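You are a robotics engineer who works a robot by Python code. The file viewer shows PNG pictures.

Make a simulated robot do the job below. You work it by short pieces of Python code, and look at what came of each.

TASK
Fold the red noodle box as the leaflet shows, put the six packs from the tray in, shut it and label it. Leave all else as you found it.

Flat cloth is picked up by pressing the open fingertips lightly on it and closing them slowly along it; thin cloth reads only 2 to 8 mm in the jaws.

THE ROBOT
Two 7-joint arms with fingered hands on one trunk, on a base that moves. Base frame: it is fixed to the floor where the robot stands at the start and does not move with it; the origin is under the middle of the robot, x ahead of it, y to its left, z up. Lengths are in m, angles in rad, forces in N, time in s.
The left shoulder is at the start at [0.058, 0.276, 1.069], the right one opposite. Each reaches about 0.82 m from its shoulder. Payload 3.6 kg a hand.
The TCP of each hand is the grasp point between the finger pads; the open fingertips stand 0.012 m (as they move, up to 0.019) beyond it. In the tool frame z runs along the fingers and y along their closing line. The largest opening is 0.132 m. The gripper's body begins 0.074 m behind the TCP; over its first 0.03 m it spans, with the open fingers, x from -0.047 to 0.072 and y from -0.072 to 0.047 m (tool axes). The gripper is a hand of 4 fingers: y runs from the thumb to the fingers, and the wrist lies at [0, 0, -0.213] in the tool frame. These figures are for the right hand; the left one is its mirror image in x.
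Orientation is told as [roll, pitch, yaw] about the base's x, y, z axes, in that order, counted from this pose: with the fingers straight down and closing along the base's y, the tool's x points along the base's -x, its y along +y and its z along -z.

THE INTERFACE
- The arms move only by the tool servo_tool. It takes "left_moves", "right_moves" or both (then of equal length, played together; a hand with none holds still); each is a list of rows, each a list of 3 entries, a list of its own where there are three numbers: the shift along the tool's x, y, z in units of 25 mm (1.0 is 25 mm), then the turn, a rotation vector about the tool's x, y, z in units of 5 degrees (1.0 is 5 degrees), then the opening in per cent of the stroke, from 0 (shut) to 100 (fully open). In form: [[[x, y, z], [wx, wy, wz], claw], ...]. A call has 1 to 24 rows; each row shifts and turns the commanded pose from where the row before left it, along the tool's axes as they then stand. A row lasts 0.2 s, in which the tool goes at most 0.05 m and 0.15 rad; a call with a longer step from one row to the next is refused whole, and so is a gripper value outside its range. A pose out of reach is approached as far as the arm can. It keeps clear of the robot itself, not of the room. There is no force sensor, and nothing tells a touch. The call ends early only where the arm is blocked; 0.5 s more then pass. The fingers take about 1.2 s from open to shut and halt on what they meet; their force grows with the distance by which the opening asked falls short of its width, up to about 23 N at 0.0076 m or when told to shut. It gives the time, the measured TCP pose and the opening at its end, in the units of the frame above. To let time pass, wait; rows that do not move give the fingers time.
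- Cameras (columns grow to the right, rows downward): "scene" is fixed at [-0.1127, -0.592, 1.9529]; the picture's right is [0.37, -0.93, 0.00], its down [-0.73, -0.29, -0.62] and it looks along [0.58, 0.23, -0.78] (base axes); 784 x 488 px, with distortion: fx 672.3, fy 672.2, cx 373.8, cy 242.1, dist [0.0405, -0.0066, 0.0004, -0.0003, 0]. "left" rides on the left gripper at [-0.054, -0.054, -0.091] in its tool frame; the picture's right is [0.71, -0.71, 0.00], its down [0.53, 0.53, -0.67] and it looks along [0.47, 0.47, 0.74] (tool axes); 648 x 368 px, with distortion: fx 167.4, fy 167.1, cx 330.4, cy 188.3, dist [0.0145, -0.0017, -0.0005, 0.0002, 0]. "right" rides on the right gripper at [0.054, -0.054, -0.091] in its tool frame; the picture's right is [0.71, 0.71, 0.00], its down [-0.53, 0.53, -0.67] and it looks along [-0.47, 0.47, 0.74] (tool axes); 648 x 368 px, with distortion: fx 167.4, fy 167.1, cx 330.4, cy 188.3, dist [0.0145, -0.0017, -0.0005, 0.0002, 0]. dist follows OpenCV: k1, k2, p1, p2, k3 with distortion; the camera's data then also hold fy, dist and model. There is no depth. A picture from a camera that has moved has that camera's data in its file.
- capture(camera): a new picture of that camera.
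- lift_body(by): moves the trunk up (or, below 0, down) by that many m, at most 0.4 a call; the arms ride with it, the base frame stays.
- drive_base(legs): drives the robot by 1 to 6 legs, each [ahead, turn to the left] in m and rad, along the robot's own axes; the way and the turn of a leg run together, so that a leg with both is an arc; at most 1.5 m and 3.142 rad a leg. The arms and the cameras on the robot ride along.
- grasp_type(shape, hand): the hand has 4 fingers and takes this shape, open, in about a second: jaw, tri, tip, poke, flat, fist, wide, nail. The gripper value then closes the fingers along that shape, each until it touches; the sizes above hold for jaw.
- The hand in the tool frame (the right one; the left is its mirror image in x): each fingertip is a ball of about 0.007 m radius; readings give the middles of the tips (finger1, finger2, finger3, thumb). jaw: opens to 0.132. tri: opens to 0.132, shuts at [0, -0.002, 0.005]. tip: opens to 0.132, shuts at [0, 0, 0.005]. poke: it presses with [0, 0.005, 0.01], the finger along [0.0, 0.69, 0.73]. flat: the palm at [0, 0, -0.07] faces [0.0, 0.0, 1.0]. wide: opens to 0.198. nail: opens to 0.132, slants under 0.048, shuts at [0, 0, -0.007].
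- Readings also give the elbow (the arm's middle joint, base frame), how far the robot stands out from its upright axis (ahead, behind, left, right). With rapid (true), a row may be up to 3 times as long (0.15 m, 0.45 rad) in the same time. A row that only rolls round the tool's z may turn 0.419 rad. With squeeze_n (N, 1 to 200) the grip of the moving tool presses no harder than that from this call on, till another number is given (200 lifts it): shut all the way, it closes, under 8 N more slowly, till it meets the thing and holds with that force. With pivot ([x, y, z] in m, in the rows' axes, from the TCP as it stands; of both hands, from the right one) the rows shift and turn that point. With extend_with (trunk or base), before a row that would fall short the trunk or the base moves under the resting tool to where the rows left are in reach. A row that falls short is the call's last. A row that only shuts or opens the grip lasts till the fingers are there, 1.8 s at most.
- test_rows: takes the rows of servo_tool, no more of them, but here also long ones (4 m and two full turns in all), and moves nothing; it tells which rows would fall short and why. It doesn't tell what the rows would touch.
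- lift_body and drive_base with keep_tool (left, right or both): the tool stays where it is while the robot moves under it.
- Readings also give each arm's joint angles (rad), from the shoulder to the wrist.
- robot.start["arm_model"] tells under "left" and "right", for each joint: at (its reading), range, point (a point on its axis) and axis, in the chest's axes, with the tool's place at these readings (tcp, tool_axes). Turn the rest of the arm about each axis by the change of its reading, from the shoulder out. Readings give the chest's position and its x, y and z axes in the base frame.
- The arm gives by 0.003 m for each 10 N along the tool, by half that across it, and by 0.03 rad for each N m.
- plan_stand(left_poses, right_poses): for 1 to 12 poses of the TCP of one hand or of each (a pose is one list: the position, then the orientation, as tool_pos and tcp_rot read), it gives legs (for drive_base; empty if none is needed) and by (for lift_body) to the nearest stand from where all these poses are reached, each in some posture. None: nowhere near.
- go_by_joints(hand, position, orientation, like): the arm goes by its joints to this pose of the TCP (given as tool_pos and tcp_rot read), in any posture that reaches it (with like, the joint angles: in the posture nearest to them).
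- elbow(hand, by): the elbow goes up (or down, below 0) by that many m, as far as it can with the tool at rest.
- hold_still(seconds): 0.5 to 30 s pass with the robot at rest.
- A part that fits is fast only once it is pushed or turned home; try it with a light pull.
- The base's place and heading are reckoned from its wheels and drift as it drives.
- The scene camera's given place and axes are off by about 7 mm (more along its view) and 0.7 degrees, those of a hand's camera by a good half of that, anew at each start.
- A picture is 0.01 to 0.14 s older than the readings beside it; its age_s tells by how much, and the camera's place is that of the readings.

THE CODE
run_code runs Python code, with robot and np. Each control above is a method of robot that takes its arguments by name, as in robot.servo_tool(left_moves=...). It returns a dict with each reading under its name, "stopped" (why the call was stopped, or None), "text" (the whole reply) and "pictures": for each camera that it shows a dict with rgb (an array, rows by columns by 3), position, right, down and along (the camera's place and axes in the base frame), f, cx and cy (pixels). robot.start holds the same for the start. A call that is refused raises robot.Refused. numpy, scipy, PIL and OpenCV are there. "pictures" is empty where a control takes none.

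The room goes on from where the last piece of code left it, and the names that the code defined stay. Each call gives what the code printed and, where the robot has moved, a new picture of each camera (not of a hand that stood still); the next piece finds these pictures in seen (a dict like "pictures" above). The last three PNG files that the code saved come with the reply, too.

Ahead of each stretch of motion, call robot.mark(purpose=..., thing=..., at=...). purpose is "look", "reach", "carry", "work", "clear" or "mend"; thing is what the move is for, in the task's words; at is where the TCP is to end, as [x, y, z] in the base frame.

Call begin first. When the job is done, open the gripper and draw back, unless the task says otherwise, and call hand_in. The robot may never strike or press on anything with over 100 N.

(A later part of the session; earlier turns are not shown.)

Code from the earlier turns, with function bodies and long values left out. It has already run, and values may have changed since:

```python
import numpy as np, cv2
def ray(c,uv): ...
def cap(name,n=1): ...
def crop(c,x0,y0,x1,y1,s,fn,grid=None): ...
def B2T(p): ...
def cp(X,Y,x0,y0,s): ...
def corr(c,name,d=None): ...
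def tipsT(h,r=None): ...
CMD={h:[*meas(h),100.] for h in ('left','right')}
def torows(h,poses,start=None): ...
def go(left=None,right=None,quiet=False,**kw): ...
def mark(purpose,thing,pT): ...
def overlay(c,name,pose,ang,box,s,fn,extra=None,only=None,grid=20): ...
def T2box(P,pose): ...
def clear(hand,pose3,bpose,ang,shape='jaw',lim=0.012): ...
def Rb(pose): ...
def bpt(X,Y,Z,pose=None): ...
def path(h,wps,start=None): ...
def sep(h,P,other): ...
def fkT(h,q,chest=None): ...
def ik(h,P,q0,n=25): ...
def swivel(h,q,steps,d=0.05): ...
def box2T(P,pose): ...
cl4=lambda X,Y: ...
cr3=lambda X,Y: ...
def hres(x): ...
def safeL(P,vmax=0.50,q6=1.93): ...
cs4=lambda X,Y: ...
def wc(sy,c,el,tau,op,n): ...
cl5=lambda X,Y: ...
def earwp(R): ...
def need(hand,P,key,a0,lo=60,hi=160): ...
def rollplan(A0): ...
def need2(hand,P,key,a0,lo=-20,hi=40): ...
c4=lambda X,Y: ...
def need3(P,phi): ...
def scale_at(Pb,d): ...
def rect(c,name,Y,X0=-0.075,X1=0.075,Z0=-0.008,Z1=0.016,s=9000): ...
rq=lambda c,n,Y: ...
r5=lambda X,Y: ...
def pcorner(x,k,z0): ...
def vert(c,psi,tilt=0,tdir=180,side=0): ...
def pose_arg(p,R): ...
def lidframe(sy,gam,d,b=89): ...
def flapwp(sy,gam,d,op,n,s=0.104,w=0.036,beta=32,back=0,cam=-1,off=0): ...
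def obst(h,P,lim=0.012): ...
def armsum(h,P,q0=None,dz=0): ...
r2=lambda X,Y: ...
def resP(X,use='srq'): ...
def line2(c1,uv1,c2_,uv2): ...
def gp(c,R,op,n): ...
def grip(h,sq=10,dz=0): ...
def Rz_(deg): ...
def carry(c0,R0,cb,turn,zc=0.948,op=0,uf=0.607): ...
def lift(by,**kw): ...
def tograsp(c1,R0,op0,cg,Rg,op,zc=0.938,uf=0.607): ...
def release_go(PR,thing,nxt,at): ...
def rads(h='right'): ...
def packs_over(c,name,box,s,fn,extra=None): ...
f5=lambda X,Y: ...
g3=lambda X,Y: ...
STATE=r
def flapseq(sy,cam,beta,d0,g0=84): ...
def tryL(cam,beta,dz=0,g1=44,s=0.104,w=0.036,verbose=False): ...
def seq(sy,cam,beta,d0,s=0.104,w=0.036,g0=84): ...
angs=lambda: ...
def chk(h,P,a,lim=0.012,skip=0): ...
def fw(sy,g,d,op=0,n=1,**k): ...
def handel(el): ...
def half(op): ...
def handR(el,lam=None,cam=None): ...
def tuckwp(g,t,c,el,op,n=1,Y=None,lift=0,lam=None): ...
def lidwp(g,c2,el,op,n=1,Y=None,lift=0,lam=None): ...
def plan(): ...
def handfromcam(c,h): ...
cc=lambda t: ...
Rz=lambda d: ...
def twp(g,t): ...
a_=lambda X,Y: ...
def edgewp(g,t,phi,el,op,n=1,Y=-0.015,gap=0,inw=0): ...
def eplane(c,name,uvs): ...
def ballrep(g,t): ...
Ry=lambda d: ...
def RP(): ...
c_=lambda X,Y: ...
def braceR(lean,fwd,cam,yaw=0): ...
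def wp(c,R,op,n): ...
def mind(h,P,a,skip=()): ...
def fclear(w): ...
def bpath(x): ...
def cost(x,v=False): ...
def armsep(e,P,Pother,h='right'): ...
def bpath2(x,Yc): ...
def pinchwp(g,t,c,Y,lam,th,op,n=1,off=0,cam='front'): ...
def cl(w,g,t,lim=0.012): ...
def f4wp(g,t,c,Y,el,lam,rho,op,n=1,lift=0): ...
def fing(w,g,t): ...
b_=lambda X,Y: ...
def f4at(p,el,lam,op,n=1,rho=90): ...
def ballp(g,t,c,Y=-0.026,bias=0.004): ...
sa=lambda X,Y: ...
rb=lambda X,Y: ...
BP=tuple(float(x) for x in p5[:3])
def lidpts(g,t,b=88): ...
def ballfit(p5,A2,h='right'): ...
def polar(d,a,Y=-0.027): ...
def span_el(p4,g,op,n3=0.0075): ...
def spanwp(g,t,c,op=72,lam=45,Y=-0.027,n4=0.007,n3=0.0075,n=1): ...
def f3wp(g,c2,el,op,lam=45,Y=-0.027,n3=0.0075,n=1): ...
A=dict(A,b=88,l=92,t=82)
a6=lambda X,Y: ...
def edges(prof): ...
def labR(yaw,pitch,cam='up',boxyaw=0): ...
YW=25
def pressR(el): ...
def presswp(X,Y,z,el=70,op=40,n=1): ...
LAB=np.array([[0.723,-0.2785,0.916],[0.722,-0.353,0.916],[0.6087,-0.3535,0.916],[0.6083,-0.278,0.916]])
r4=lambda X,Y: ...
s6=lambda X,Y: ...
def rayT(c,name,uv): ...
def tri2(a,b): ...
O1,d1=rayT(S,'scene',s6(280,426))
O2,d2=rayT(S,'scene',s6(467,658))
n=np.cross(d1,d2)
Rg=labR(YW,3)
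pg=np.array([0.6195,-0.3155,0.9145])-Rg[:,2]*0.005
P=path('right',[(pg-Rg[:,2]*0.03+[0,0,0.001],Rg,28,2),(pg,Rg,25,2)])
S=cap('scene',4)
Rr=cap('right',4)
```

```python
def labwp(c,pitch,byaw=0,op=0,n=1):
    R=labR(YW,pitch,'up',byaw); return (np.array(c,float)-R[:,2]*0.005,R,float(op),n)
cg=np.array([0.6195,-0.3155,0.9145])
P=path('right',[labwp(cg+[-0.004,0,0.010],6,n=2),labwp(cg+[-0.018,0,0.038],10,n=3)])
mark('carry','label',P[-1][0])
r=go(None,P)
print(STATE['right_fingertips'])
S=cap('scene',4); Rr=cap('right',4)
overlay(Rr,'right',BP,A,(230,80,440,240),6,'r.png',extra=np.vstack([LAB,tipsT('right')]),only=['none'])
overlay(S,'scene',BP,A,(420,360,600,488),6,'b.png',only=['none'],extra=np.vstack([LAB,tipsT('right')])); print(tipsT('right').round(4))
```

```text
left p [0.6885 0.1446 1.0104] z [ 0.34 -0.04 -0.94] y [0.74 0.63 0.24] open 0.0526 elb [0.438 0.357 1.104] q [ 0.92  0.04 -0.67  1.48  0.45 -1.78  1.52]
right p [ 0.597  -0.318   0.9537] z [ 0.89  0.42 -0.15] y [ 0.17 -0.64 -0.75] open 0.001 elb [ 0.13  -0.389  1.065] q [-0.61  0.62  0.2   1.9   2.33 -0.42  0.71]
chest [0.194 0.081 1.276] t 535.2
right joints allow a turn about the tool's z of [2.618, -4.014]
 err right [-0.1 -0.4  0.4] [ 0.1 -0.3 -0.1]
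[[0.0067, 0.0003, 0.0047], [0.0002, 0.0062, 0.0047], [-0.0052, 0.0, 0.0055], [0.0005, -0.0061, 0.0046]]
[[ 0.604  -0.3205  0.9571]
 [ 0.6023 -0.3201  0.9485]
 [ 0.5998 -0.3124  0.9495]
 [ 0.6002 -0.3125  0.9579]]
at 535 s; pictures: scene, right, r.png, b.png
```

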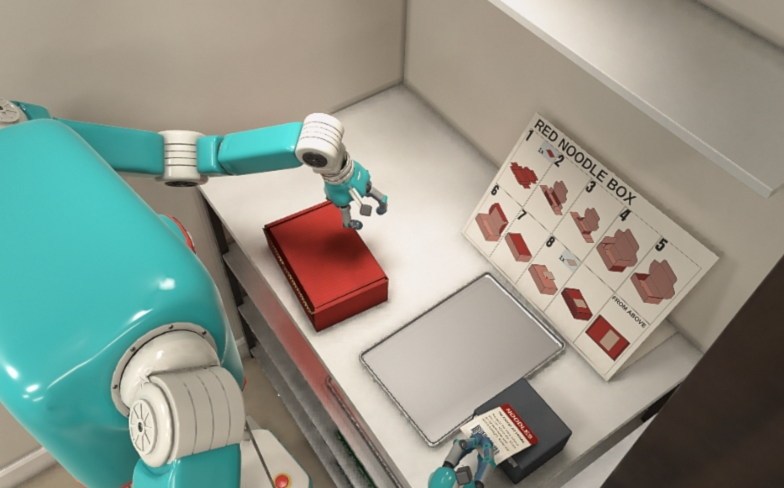

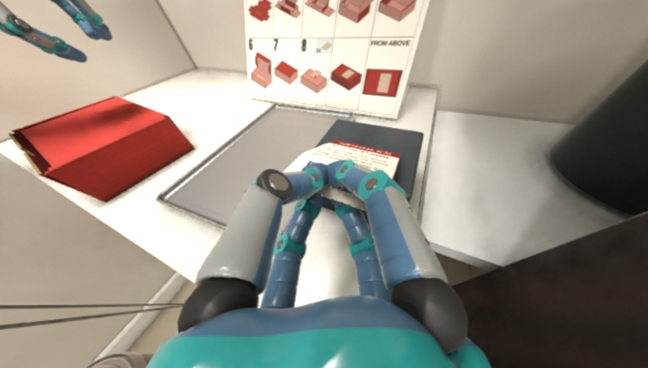

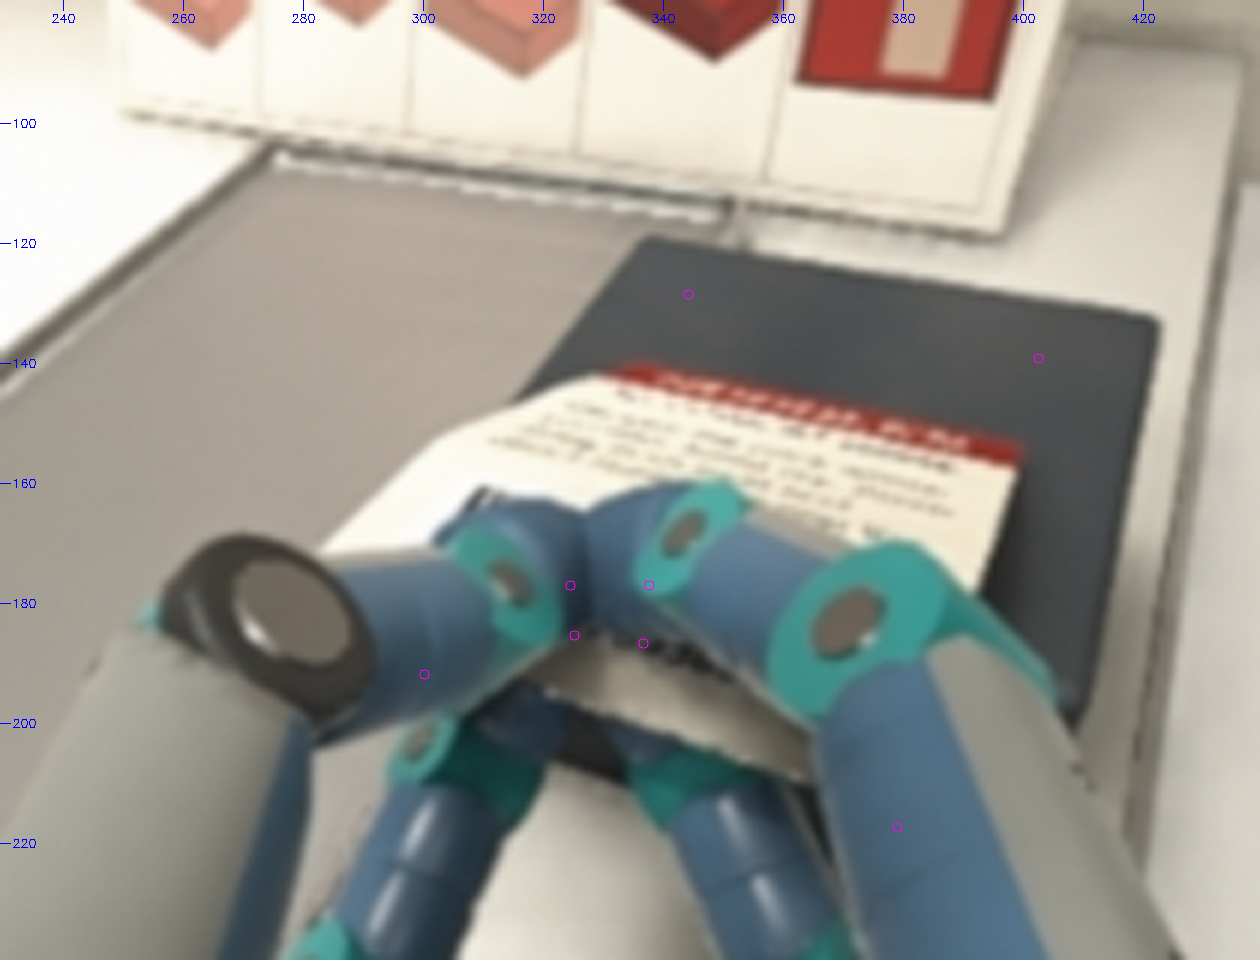

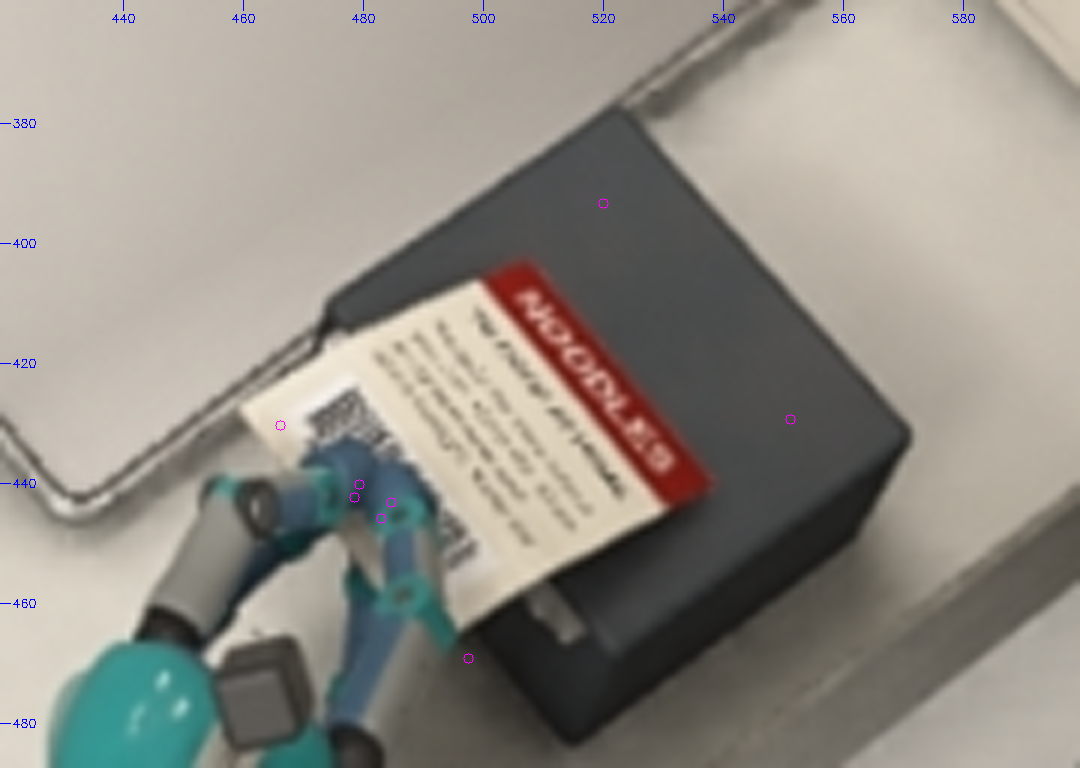

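```python
ch=bpt(-0.040,-0.02,0.155)
print(ch)
P=path('right',[labwp(cg+[-0.028,0.012,0.072],8,n=2),labwp([0.585,-0.22,1.0],6,-1,n=3),labwp([0.575,0.07,1.0],6,-5.5,n=7),labwp(ch,6,BP[2],n=3)])
armsum('right',P); print([sep('right',p,CMD['left']) for p in P[-4:]])
P2=path('right',[labwp(bpt(-0.04,-0.02,0.105),14,BP[2],n=2),labwp(bpt(-0.047,-0.02,0.095),18,BP[2],n=2)],start=P[-1])
t=robot.test_rows(right_moves=torows('right',P+P2)); print(t['text'][:300])
if 'every row is in reach' in t['text']:
    mark('carry','label',P[-1][0])
    r=go(None,P)
    S=cap('scene',4); Rr=cap('right',4); L=cap('left',4)
    crop(S,240,170,430,340,5.5,'a.png',grid=20); crop(Rr,180,60,480,260,4,'b.png',grid=20); crop(L,300,0,648,260,3.5,'c.png',grid=20)
```

```text
[0.56930524 0.14650089 0.9973    ]
right 15 q min [-0.67 -0.02 -0.96  1.92  1.87 -0.39  0.29] max [-0.15  0.7   0.22  2.33  2.33  0.79  0.75] elbow v -0.398 -0.169 cab 0.333 end [-0.15 -0.02 -0.96  1.92  1.87  0.79  0.33] [ 0.22 -0.17  0.97]
[0.064, 0.057, 0.056, 0.063]
every row is in reach
right fingertips at the last pose, as now bent (base frame): [[0.549, -0.197, 0.941], [0.547, -0.195, 0.933], [0.55, -0.187, 0.934], [0.551, -0.189, 0.942]]
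left p [0.6886 0.1445 1.0104] z [ 0.34 -0.04 -0.94] y [0.74 0.63 0.24] open 0.0526 elb [0.438 0.357 1.104] q [ 0.92  0.04 -0.67  1.48  0.45 -1.78  1.52]
right p [0.5649 0.1455 0.9996] z [ 0.94  0.32 -0.09] y [ 0.16 -0.66 -0.73] open 0.0012 elb [ 0.208 -0.164  0.971] q [-0.19 -0.05 -0.94  1.92  1.85  0.74  0.31]
chest [0.194 0.081 1.276] t 538.8
right joints allow a turn about the tool's z of [0.698, -4.363]
 err right [0.3 0.6 1.8] [ 0.1 -0.2  0.2]
at 539 s; pictures: scene, right, a.png, b.png, c.png
```

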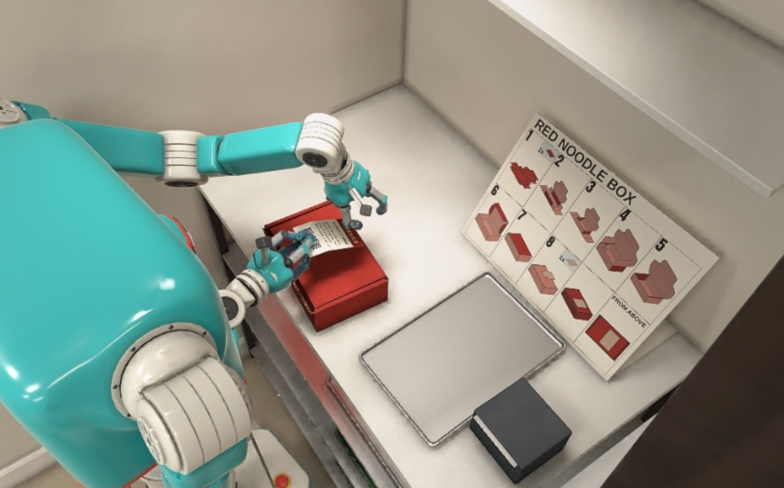

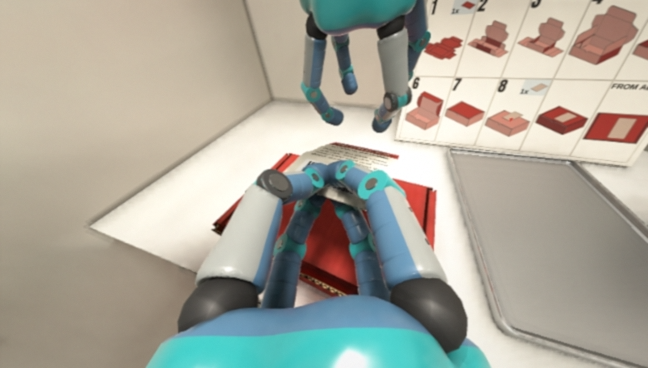

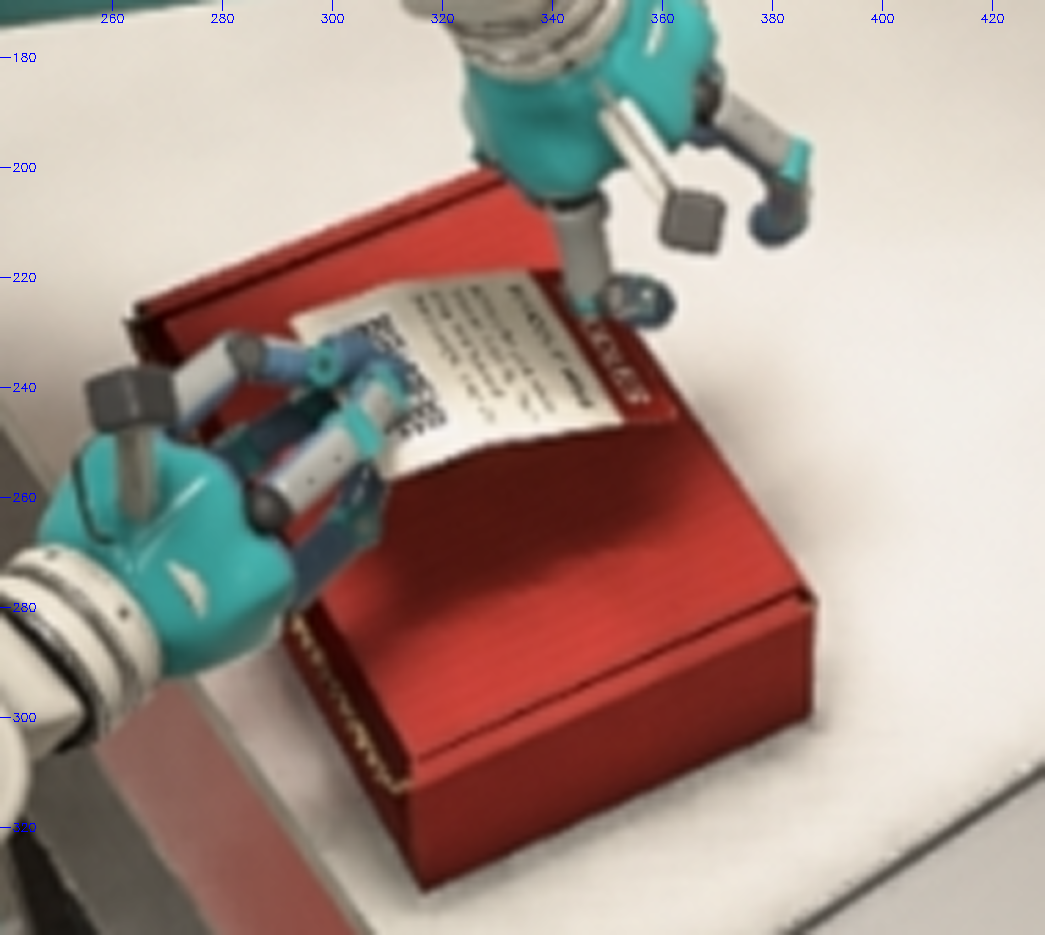

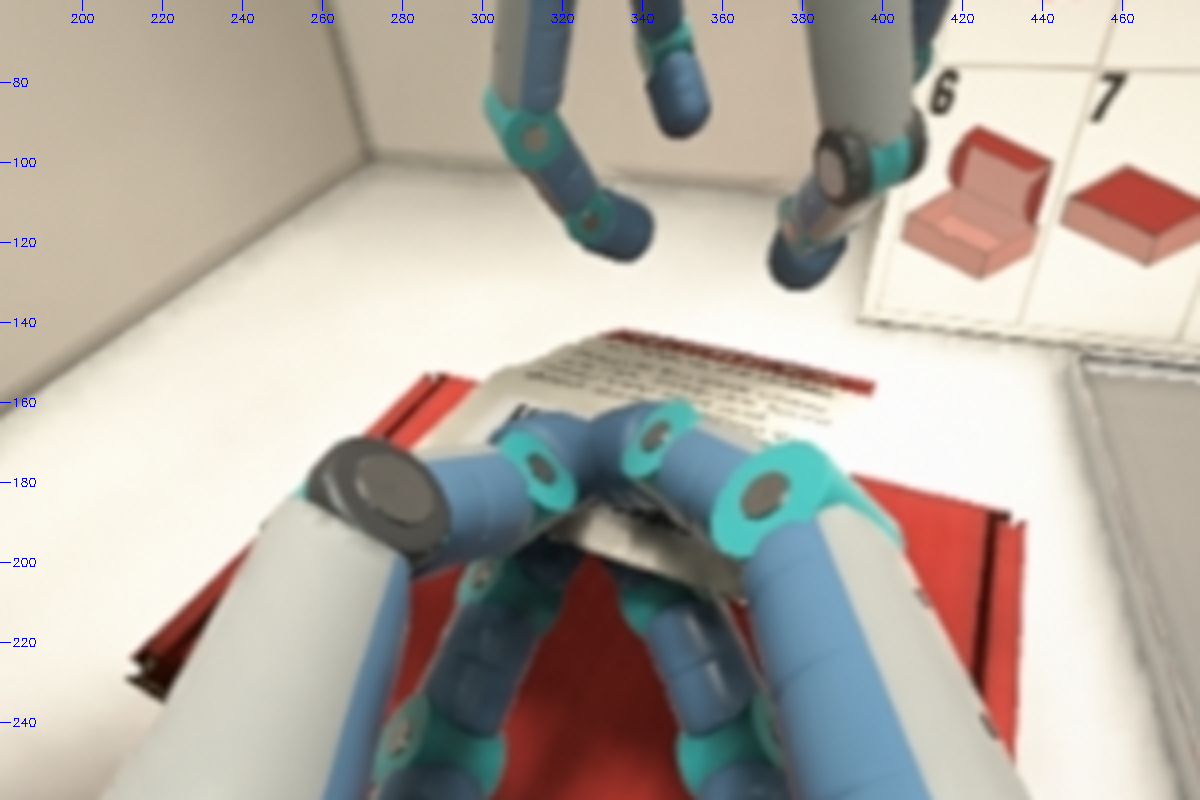

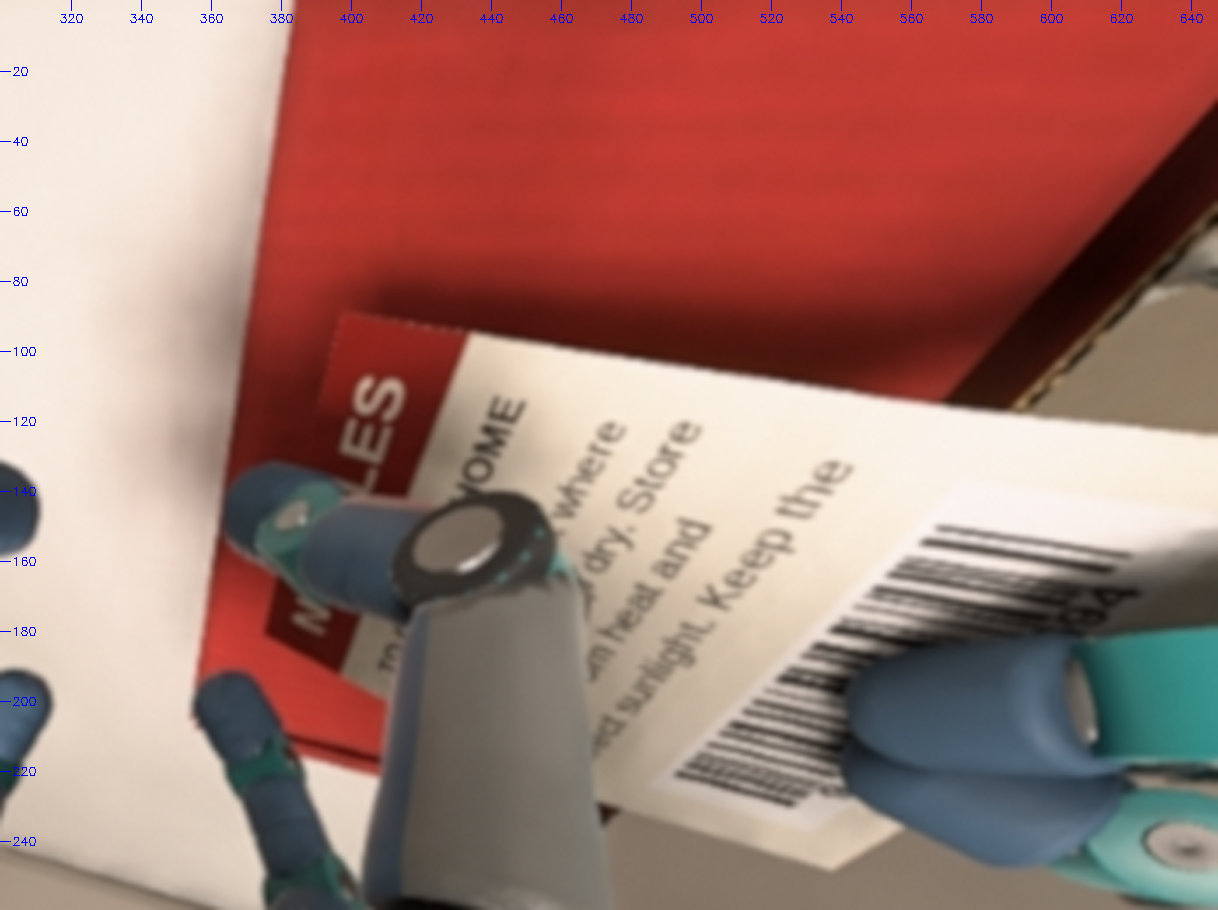

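```python
rb=lambda X,Y: cp(X,Y,180,60,4); lc=lambda X,Y: cp(X,Y,300,0,3.5)
def triN(rs):
    M=np.zeros((3,3)); b=np.zeros(3)
    for O,d in rs: Pm=np.eye(3)-np.outer(d,d); M+=Pm; b+=Pm@O
    p=np.linalg.solve(M,b); return p,max(np.linalg.norm(np.cross(p-O,d)) for O,d in rs)
pts={'farR':[(S,'scene',sa(676,421)),(Rr,'right',rb(876,391)),(L,'left',lc(342,311))],
 'farL':[(Rr,'right',rb(622,329)),(L,'left',lc(263,633))],
 'bandR':[(S,'scene',sa(622,424)),(L,'left',lc(470,333))],
 'bandL':[(S,'scene',sa(527,271)),(L,'left',lc(341,670))],
 'nearL':[(S,'scene',sa(292,317)),(L,'left',lc(833,870))]}
for k,v in pts.items():
    p,e=triN([rayT(*x) for x in v]); print(k,T2box(p,BP).round(4),round(e,4))
print('pinch',T2box(tipsT('right').mean(0),BP).round(4))
overlay(L,'left',BP,A,(300,0,648,260),3.5,'c.png',only=['l','f','b','oL','oR']); overlay(Rr,'right',BP,A,(180,120,480,320),4,'b.png',only=['l','f','b','oL','oR'])
overlay(S,'scene',BP,A,(240,170,430,340),5.5,'s.png',only=['l','f','b','oL','oR'])
```

```text
farR [ 0.0558 -0.0589  0.1209] 0.0015
farL [0.0571 0.0181 0.1232] 0.0004
bandR [ 0.0353 -0.0575  0.1296] 0.0002
bandL [0.0361 0.0181 0.1311] 0.0005
nearL [-0.0506  0.0168  0.1568] 0.0006
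pinch [-0.0397 -0.0199  0.1572]
at 539 s; pictures: c.png, b.png, s.png
```

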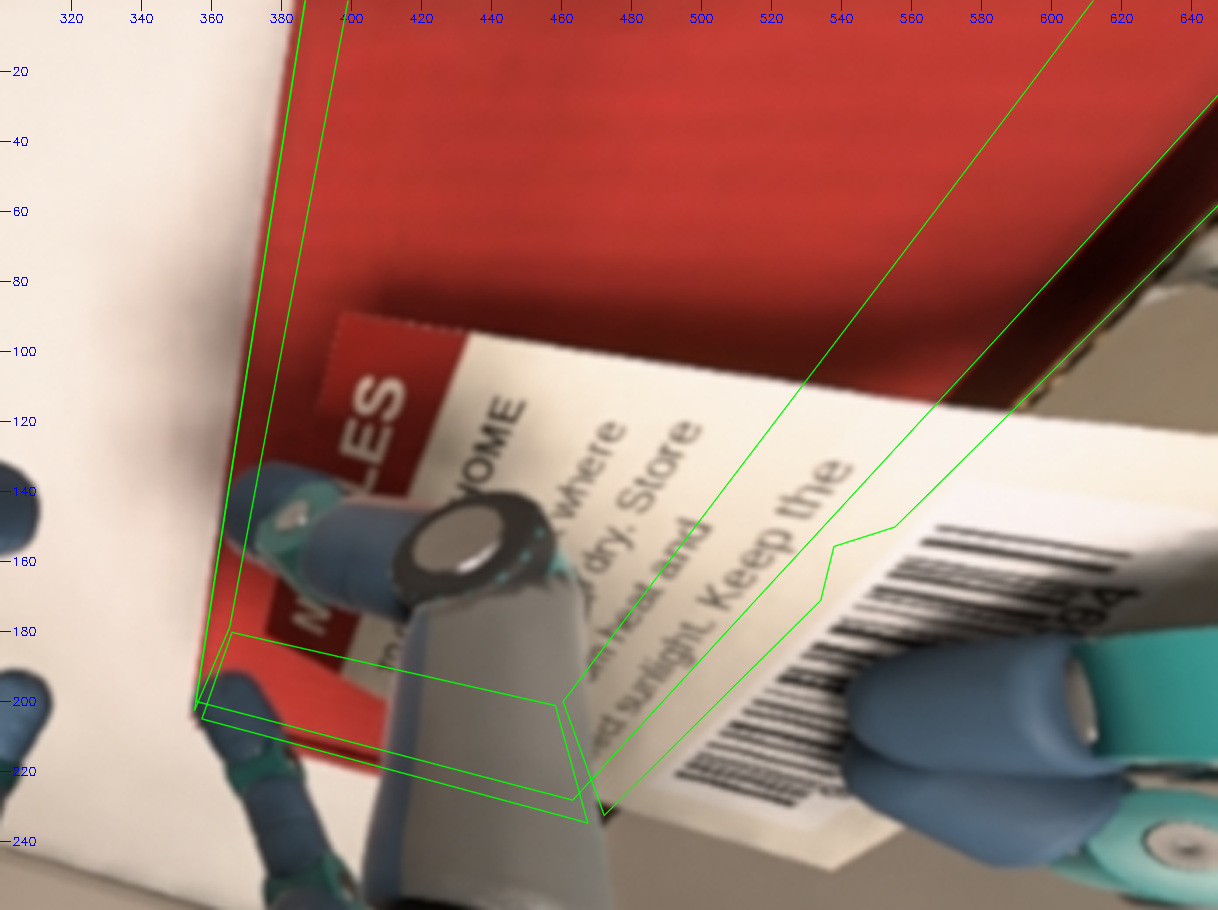

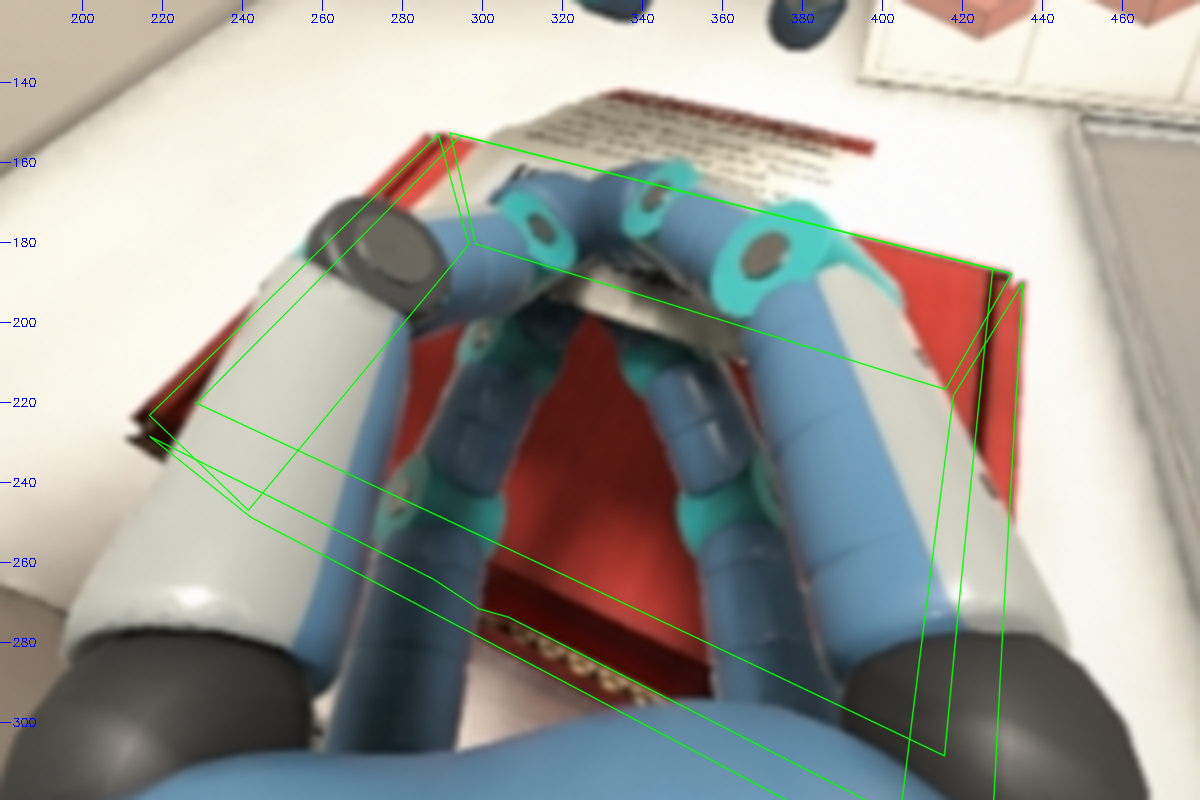

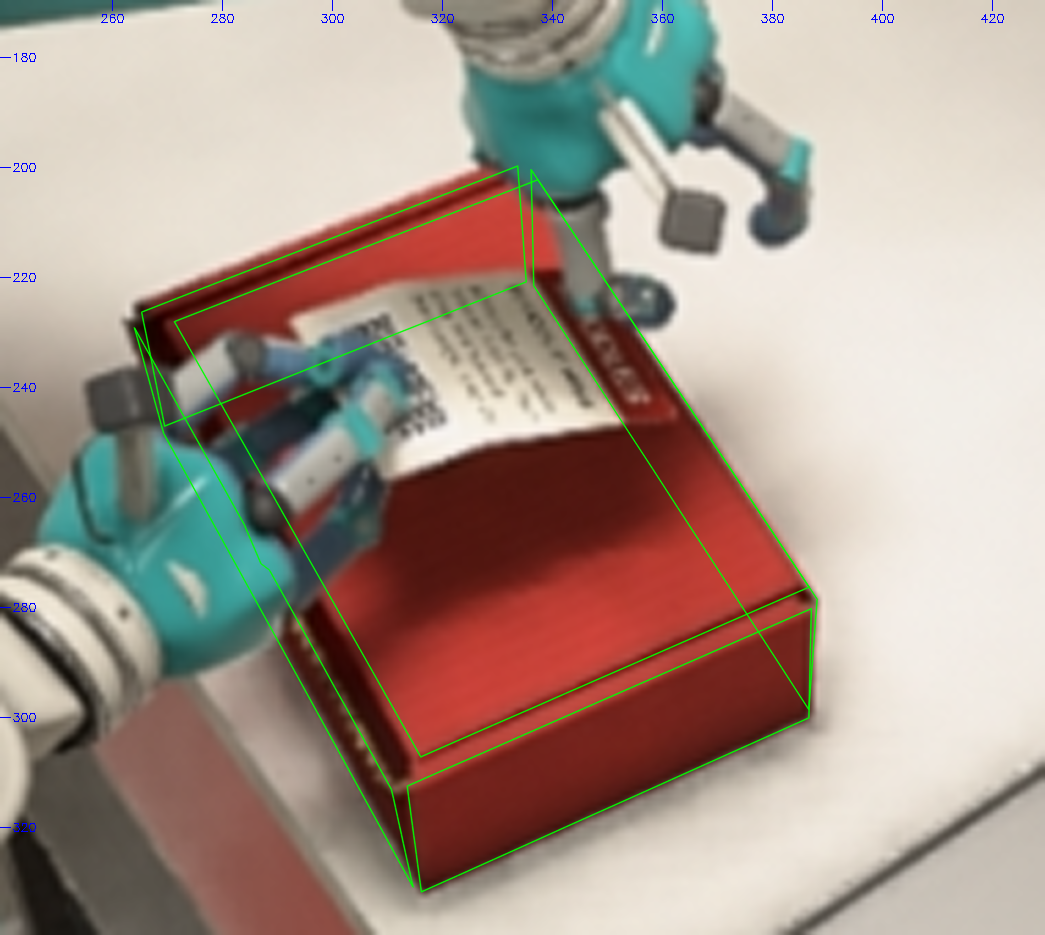

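```python
yb=-0.0195
PR=path('right',[labwp(bpt(-0.0355,yb,0.125),9,BP[2],n=2),labwp(bpt(-0.0355,yb,0.111),11,BP[2],n=2),labwp(bpt(-0.0385,yb,0.101),15,BP[2],n=2)])
PL=path('left',[presswp(0.045,yb,0.108,el=72,op=36,n=6)])
for pl,pr in zip(PL,PR): print(clear('right',pr,BP,A,lim=0.012),clear('left',pl,BP,A,lim=0.012),sep('right',pr,pl))
wr=labwp(bpt(-0.039,yb,0.094),21,BP[2]); wl=presswp(0.043,yb,0.075,el=72,op=36); print(clear('right',wr[:3],BP,A,lim=0.012),clear('left',wl[:3],BP,A,lim=0.015),sep('right',wr[:3],wl[:3]))
t=robot.test_rows(right_moves=torows('right',PR+[wr[:3]]),left_moves=torows('left',PL+[wl[:3]])); print(t['text'][:200])
if 'every row is in reach' in t['text']:
    mark('carry','label',PR[-1][0])
    r=go(PL,PR)
    S=cap('scene',4); Rr=cap('right',4); L=cap('left',4)
    TG=box2T(np.array([[0.058,yb+0.0378,0.068],[0.058,yb-0.0378,0.068],[-0.056,yb-0.0378,0.068],[-0.056,yb+0.0378,0.068]]),BP)
    overlay(S,'scene',BP,A,(240,170,430,340),5.5,'a.png',only=['l'],extra=TG); overlay(Rr,'right',BP,A,(180,60,480,260),4,'b.png',only=['l'],extra=TG); overlay(L,'left',BP,A,(300,0,648,260),3.5,'c.png',only=['l'],extra=TG)
```

```text
{} {} 0.061
{} {} 0.059
{} {} 0.056
{'l': 'f2 11'} {} 0.054
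{'l': 'f2 7', 't': 'f2 8'} {} 0.052
{'f': 'f2 10', 'l': 'f2 3', 't': 'f2 3'} {} 0.049
{'f': 'f2 7', 'l': 'f2 -1', 't': 'f2 -1'} {'b': 'f1 13', 'l': 'f3 -0'} 0.041
every row is in reach
left fingertips at the last pose, as now bent (base frame): [[0.636, -0.294, 0.931], [0.666, -0.258, 0.931], [0.632, -0.229, 0.916], [0.602, -0.265, 0.916]]
right fingertips at t
left p [0.6728 0.1369 0.9617] z [ 0.31 -0.03 -0.95] y [0.75 0.63 0.22] open 0.0461 elb [0.421 0.353 1.082] q [ 0.84  0.02 -0.73  1.45  0.41 -1.72  1.53]
right p [0.566  0.1443 0.9444] z [ 0.92  0.33 -0.23] y [ 0.04 -0.65 -0.76] open 0.0012 elb [ 0.208 -0.159  0.969] q [-0.2  -0.06 -0.9   1.85  1.99  0.74  0.31]
chest [0.194 0.081 1.276] t 540.5
left joints allow a turn about the tool's z of [5.061, -0.873]
right joints allow a turn about the tool's z of [0.349, -4.363]
 err left [-0.   1.4 -0.1] [ 0.  -0.3  0.1]
 err right [-0.3 -0.9 -0.1] [-0.  -0.   0.2]
at 541 s; pictures: scene, right, left, a.png, b.png, c.png
```

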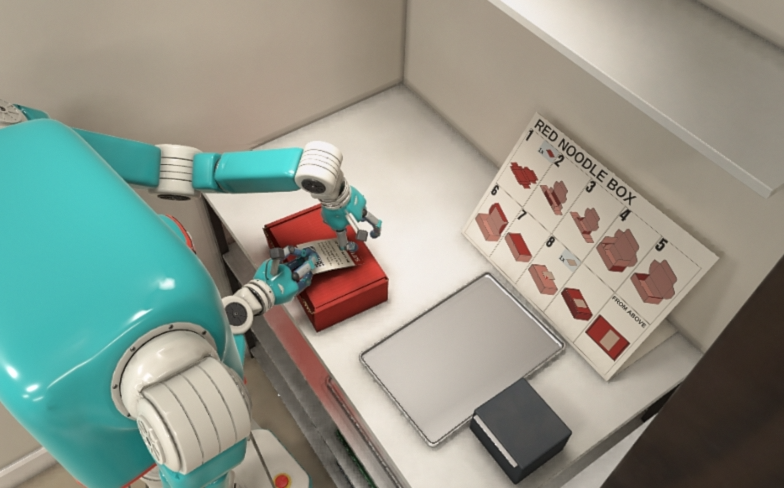

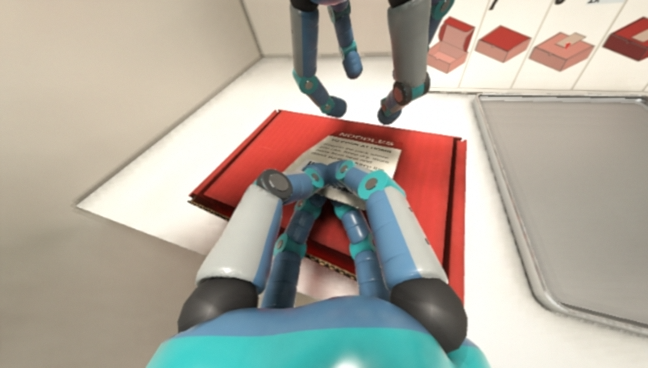

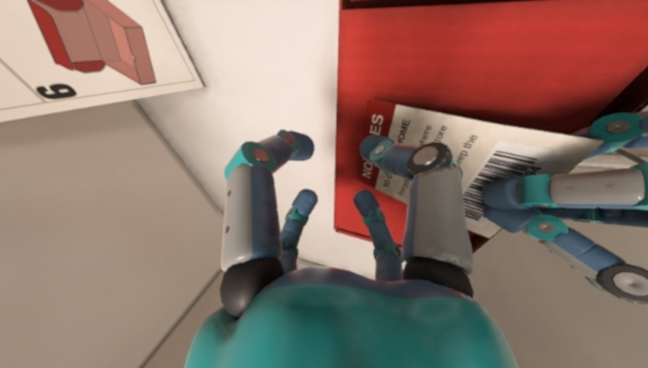

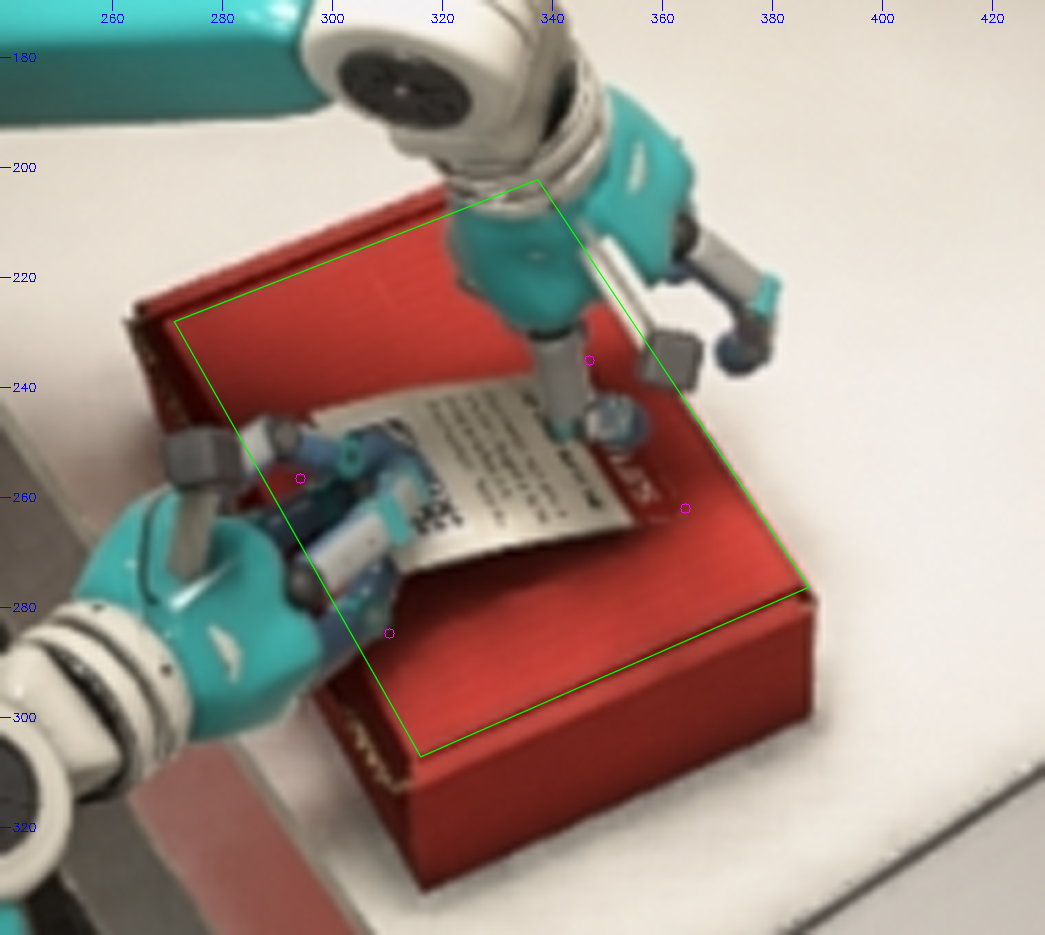

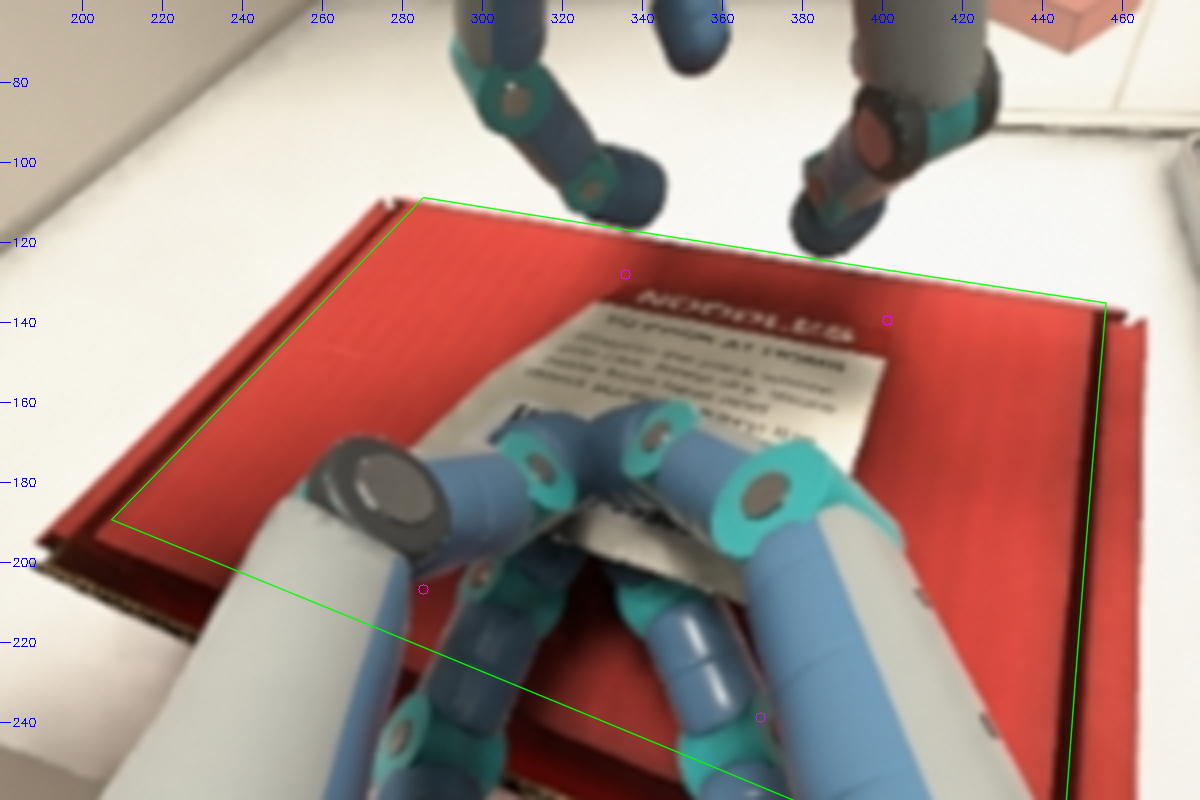

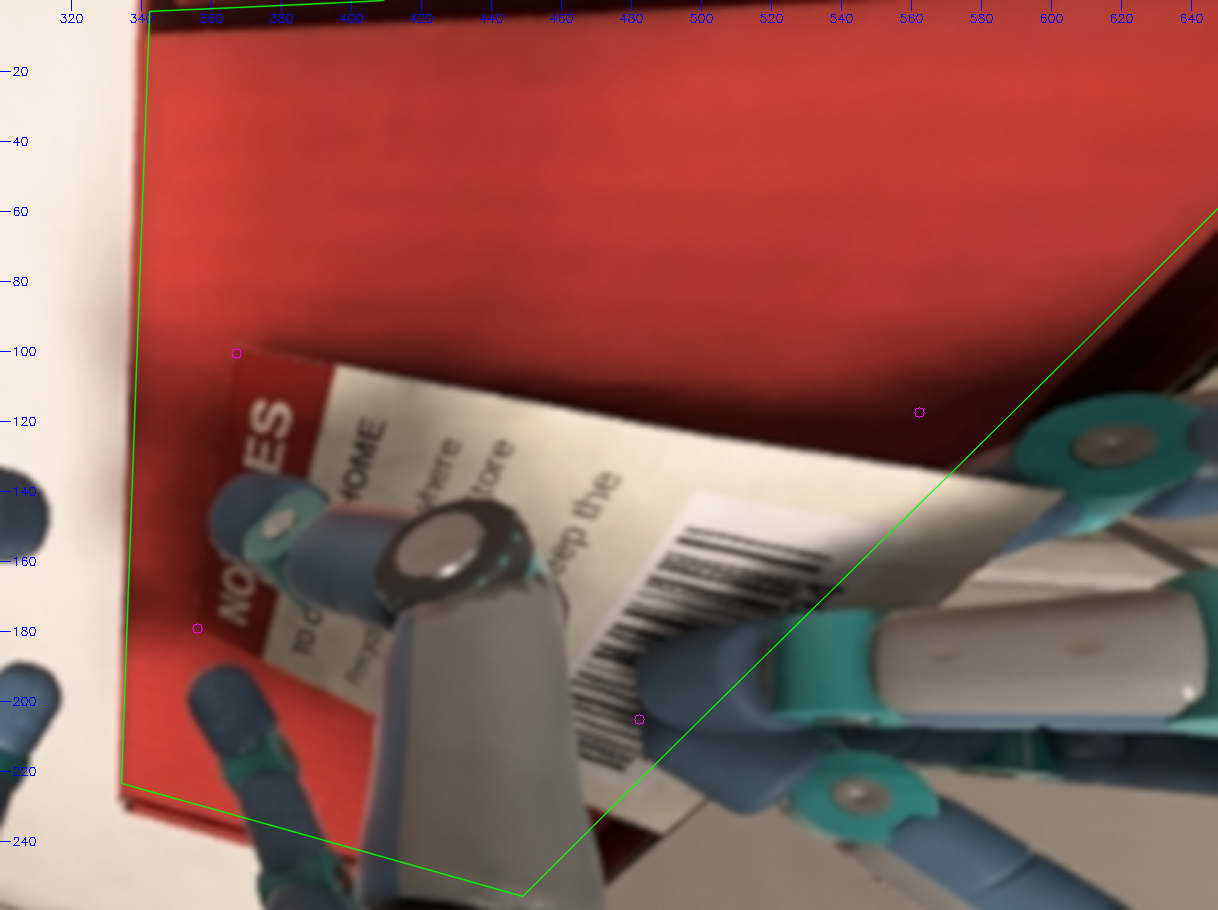

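```python
PR=path('right',[labwp(bpt(-0.0385,yb,0.0985),18,BP[2],n=2),labwp(bpt(-0.037,yb,0.097),20,BP[2],n=2)])
PL=path('left',[presswp(0.043,yb,0.086,el=72,op=36,n=2),presswp(0.043,yb,0.072,el=72,op=36,n=2)])
for pl,pr in zip(PL,PR): print(clear('right',pr,BP,A,lim=0.012),sep('right',pr,pl))
mark('work','label',PL[-1][0])
r=go(PL,PR)
print(T2box(tipsT('left'),BP).round(4))
S=cap('scene',4); Rr=cap('right',4); L=cap('left',4)
overlay(S,'scene',BP,A,(240,170,430,340),5.5,'a.png',only=['l'],extra=TG); overlay(Rr,'right',BP,A,(180,60,480,260),4,'b.png',only=['l'],extra=TG); overlay(L,'left',BP,A,(300,0,648,260),3.5,'c.png',only=['l'],extra=TG)
```

```text
{'f': 'f2 10', 'l': 'f2 3', 't': 'f2 3'} 0.045
{'f': 'f2 10', 'l': 'f2 2', 't': 'f2 2'} 0.042
{'f': 'f2 10', 'l': 'f2 2', 't': 'f2 2'} 0.041
{'f': 'f2 10', 'l': 'f2 2', 't': 'f2 2'} 0.038
left p [0.6703 0.1364 0.9306] z [ 0.31 -0.04 -0.95] y [0.75 0.63 0.21] open 0.047 elb [0.416 0.355 1.071] q [ 0.8   0.03 -0.77  1.4   0.4  -1.63  1.53]
right p [0.5683 0.1444 0.9419] z [ 0.89  0.33 -0.3 ] y [-0.03 -0.64 -0.77] open 0.0012 elb [ 0.211 -0.159  0.972] q [-0.19 -0.07 -0.89  1.87  2.12  0.78  0.23]
chest [0.194 0.081 1.279] t 541.8
left joints allow a turn about the tool's z of [5.061, -0.873]
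right joints allow a turn about the tool's z of [0.175, -4.363]
 err left [-0.6  0.7  4.8] [-0.4  0.1 -0. ]
 err right [ 0.4 -0.7  1.1] [ 0.1 -0.3  0.1]
[[ 0.0839 -0.0409  0.0908]
 [ 0.0833  0.0026  0.0903]
 [ 0.0428  0.002   0.0769]
 [ 0.0433 -0.0396  0.0771]]
at 542 s; pictures: scene, right, left, a.png, b.png, c.png
```

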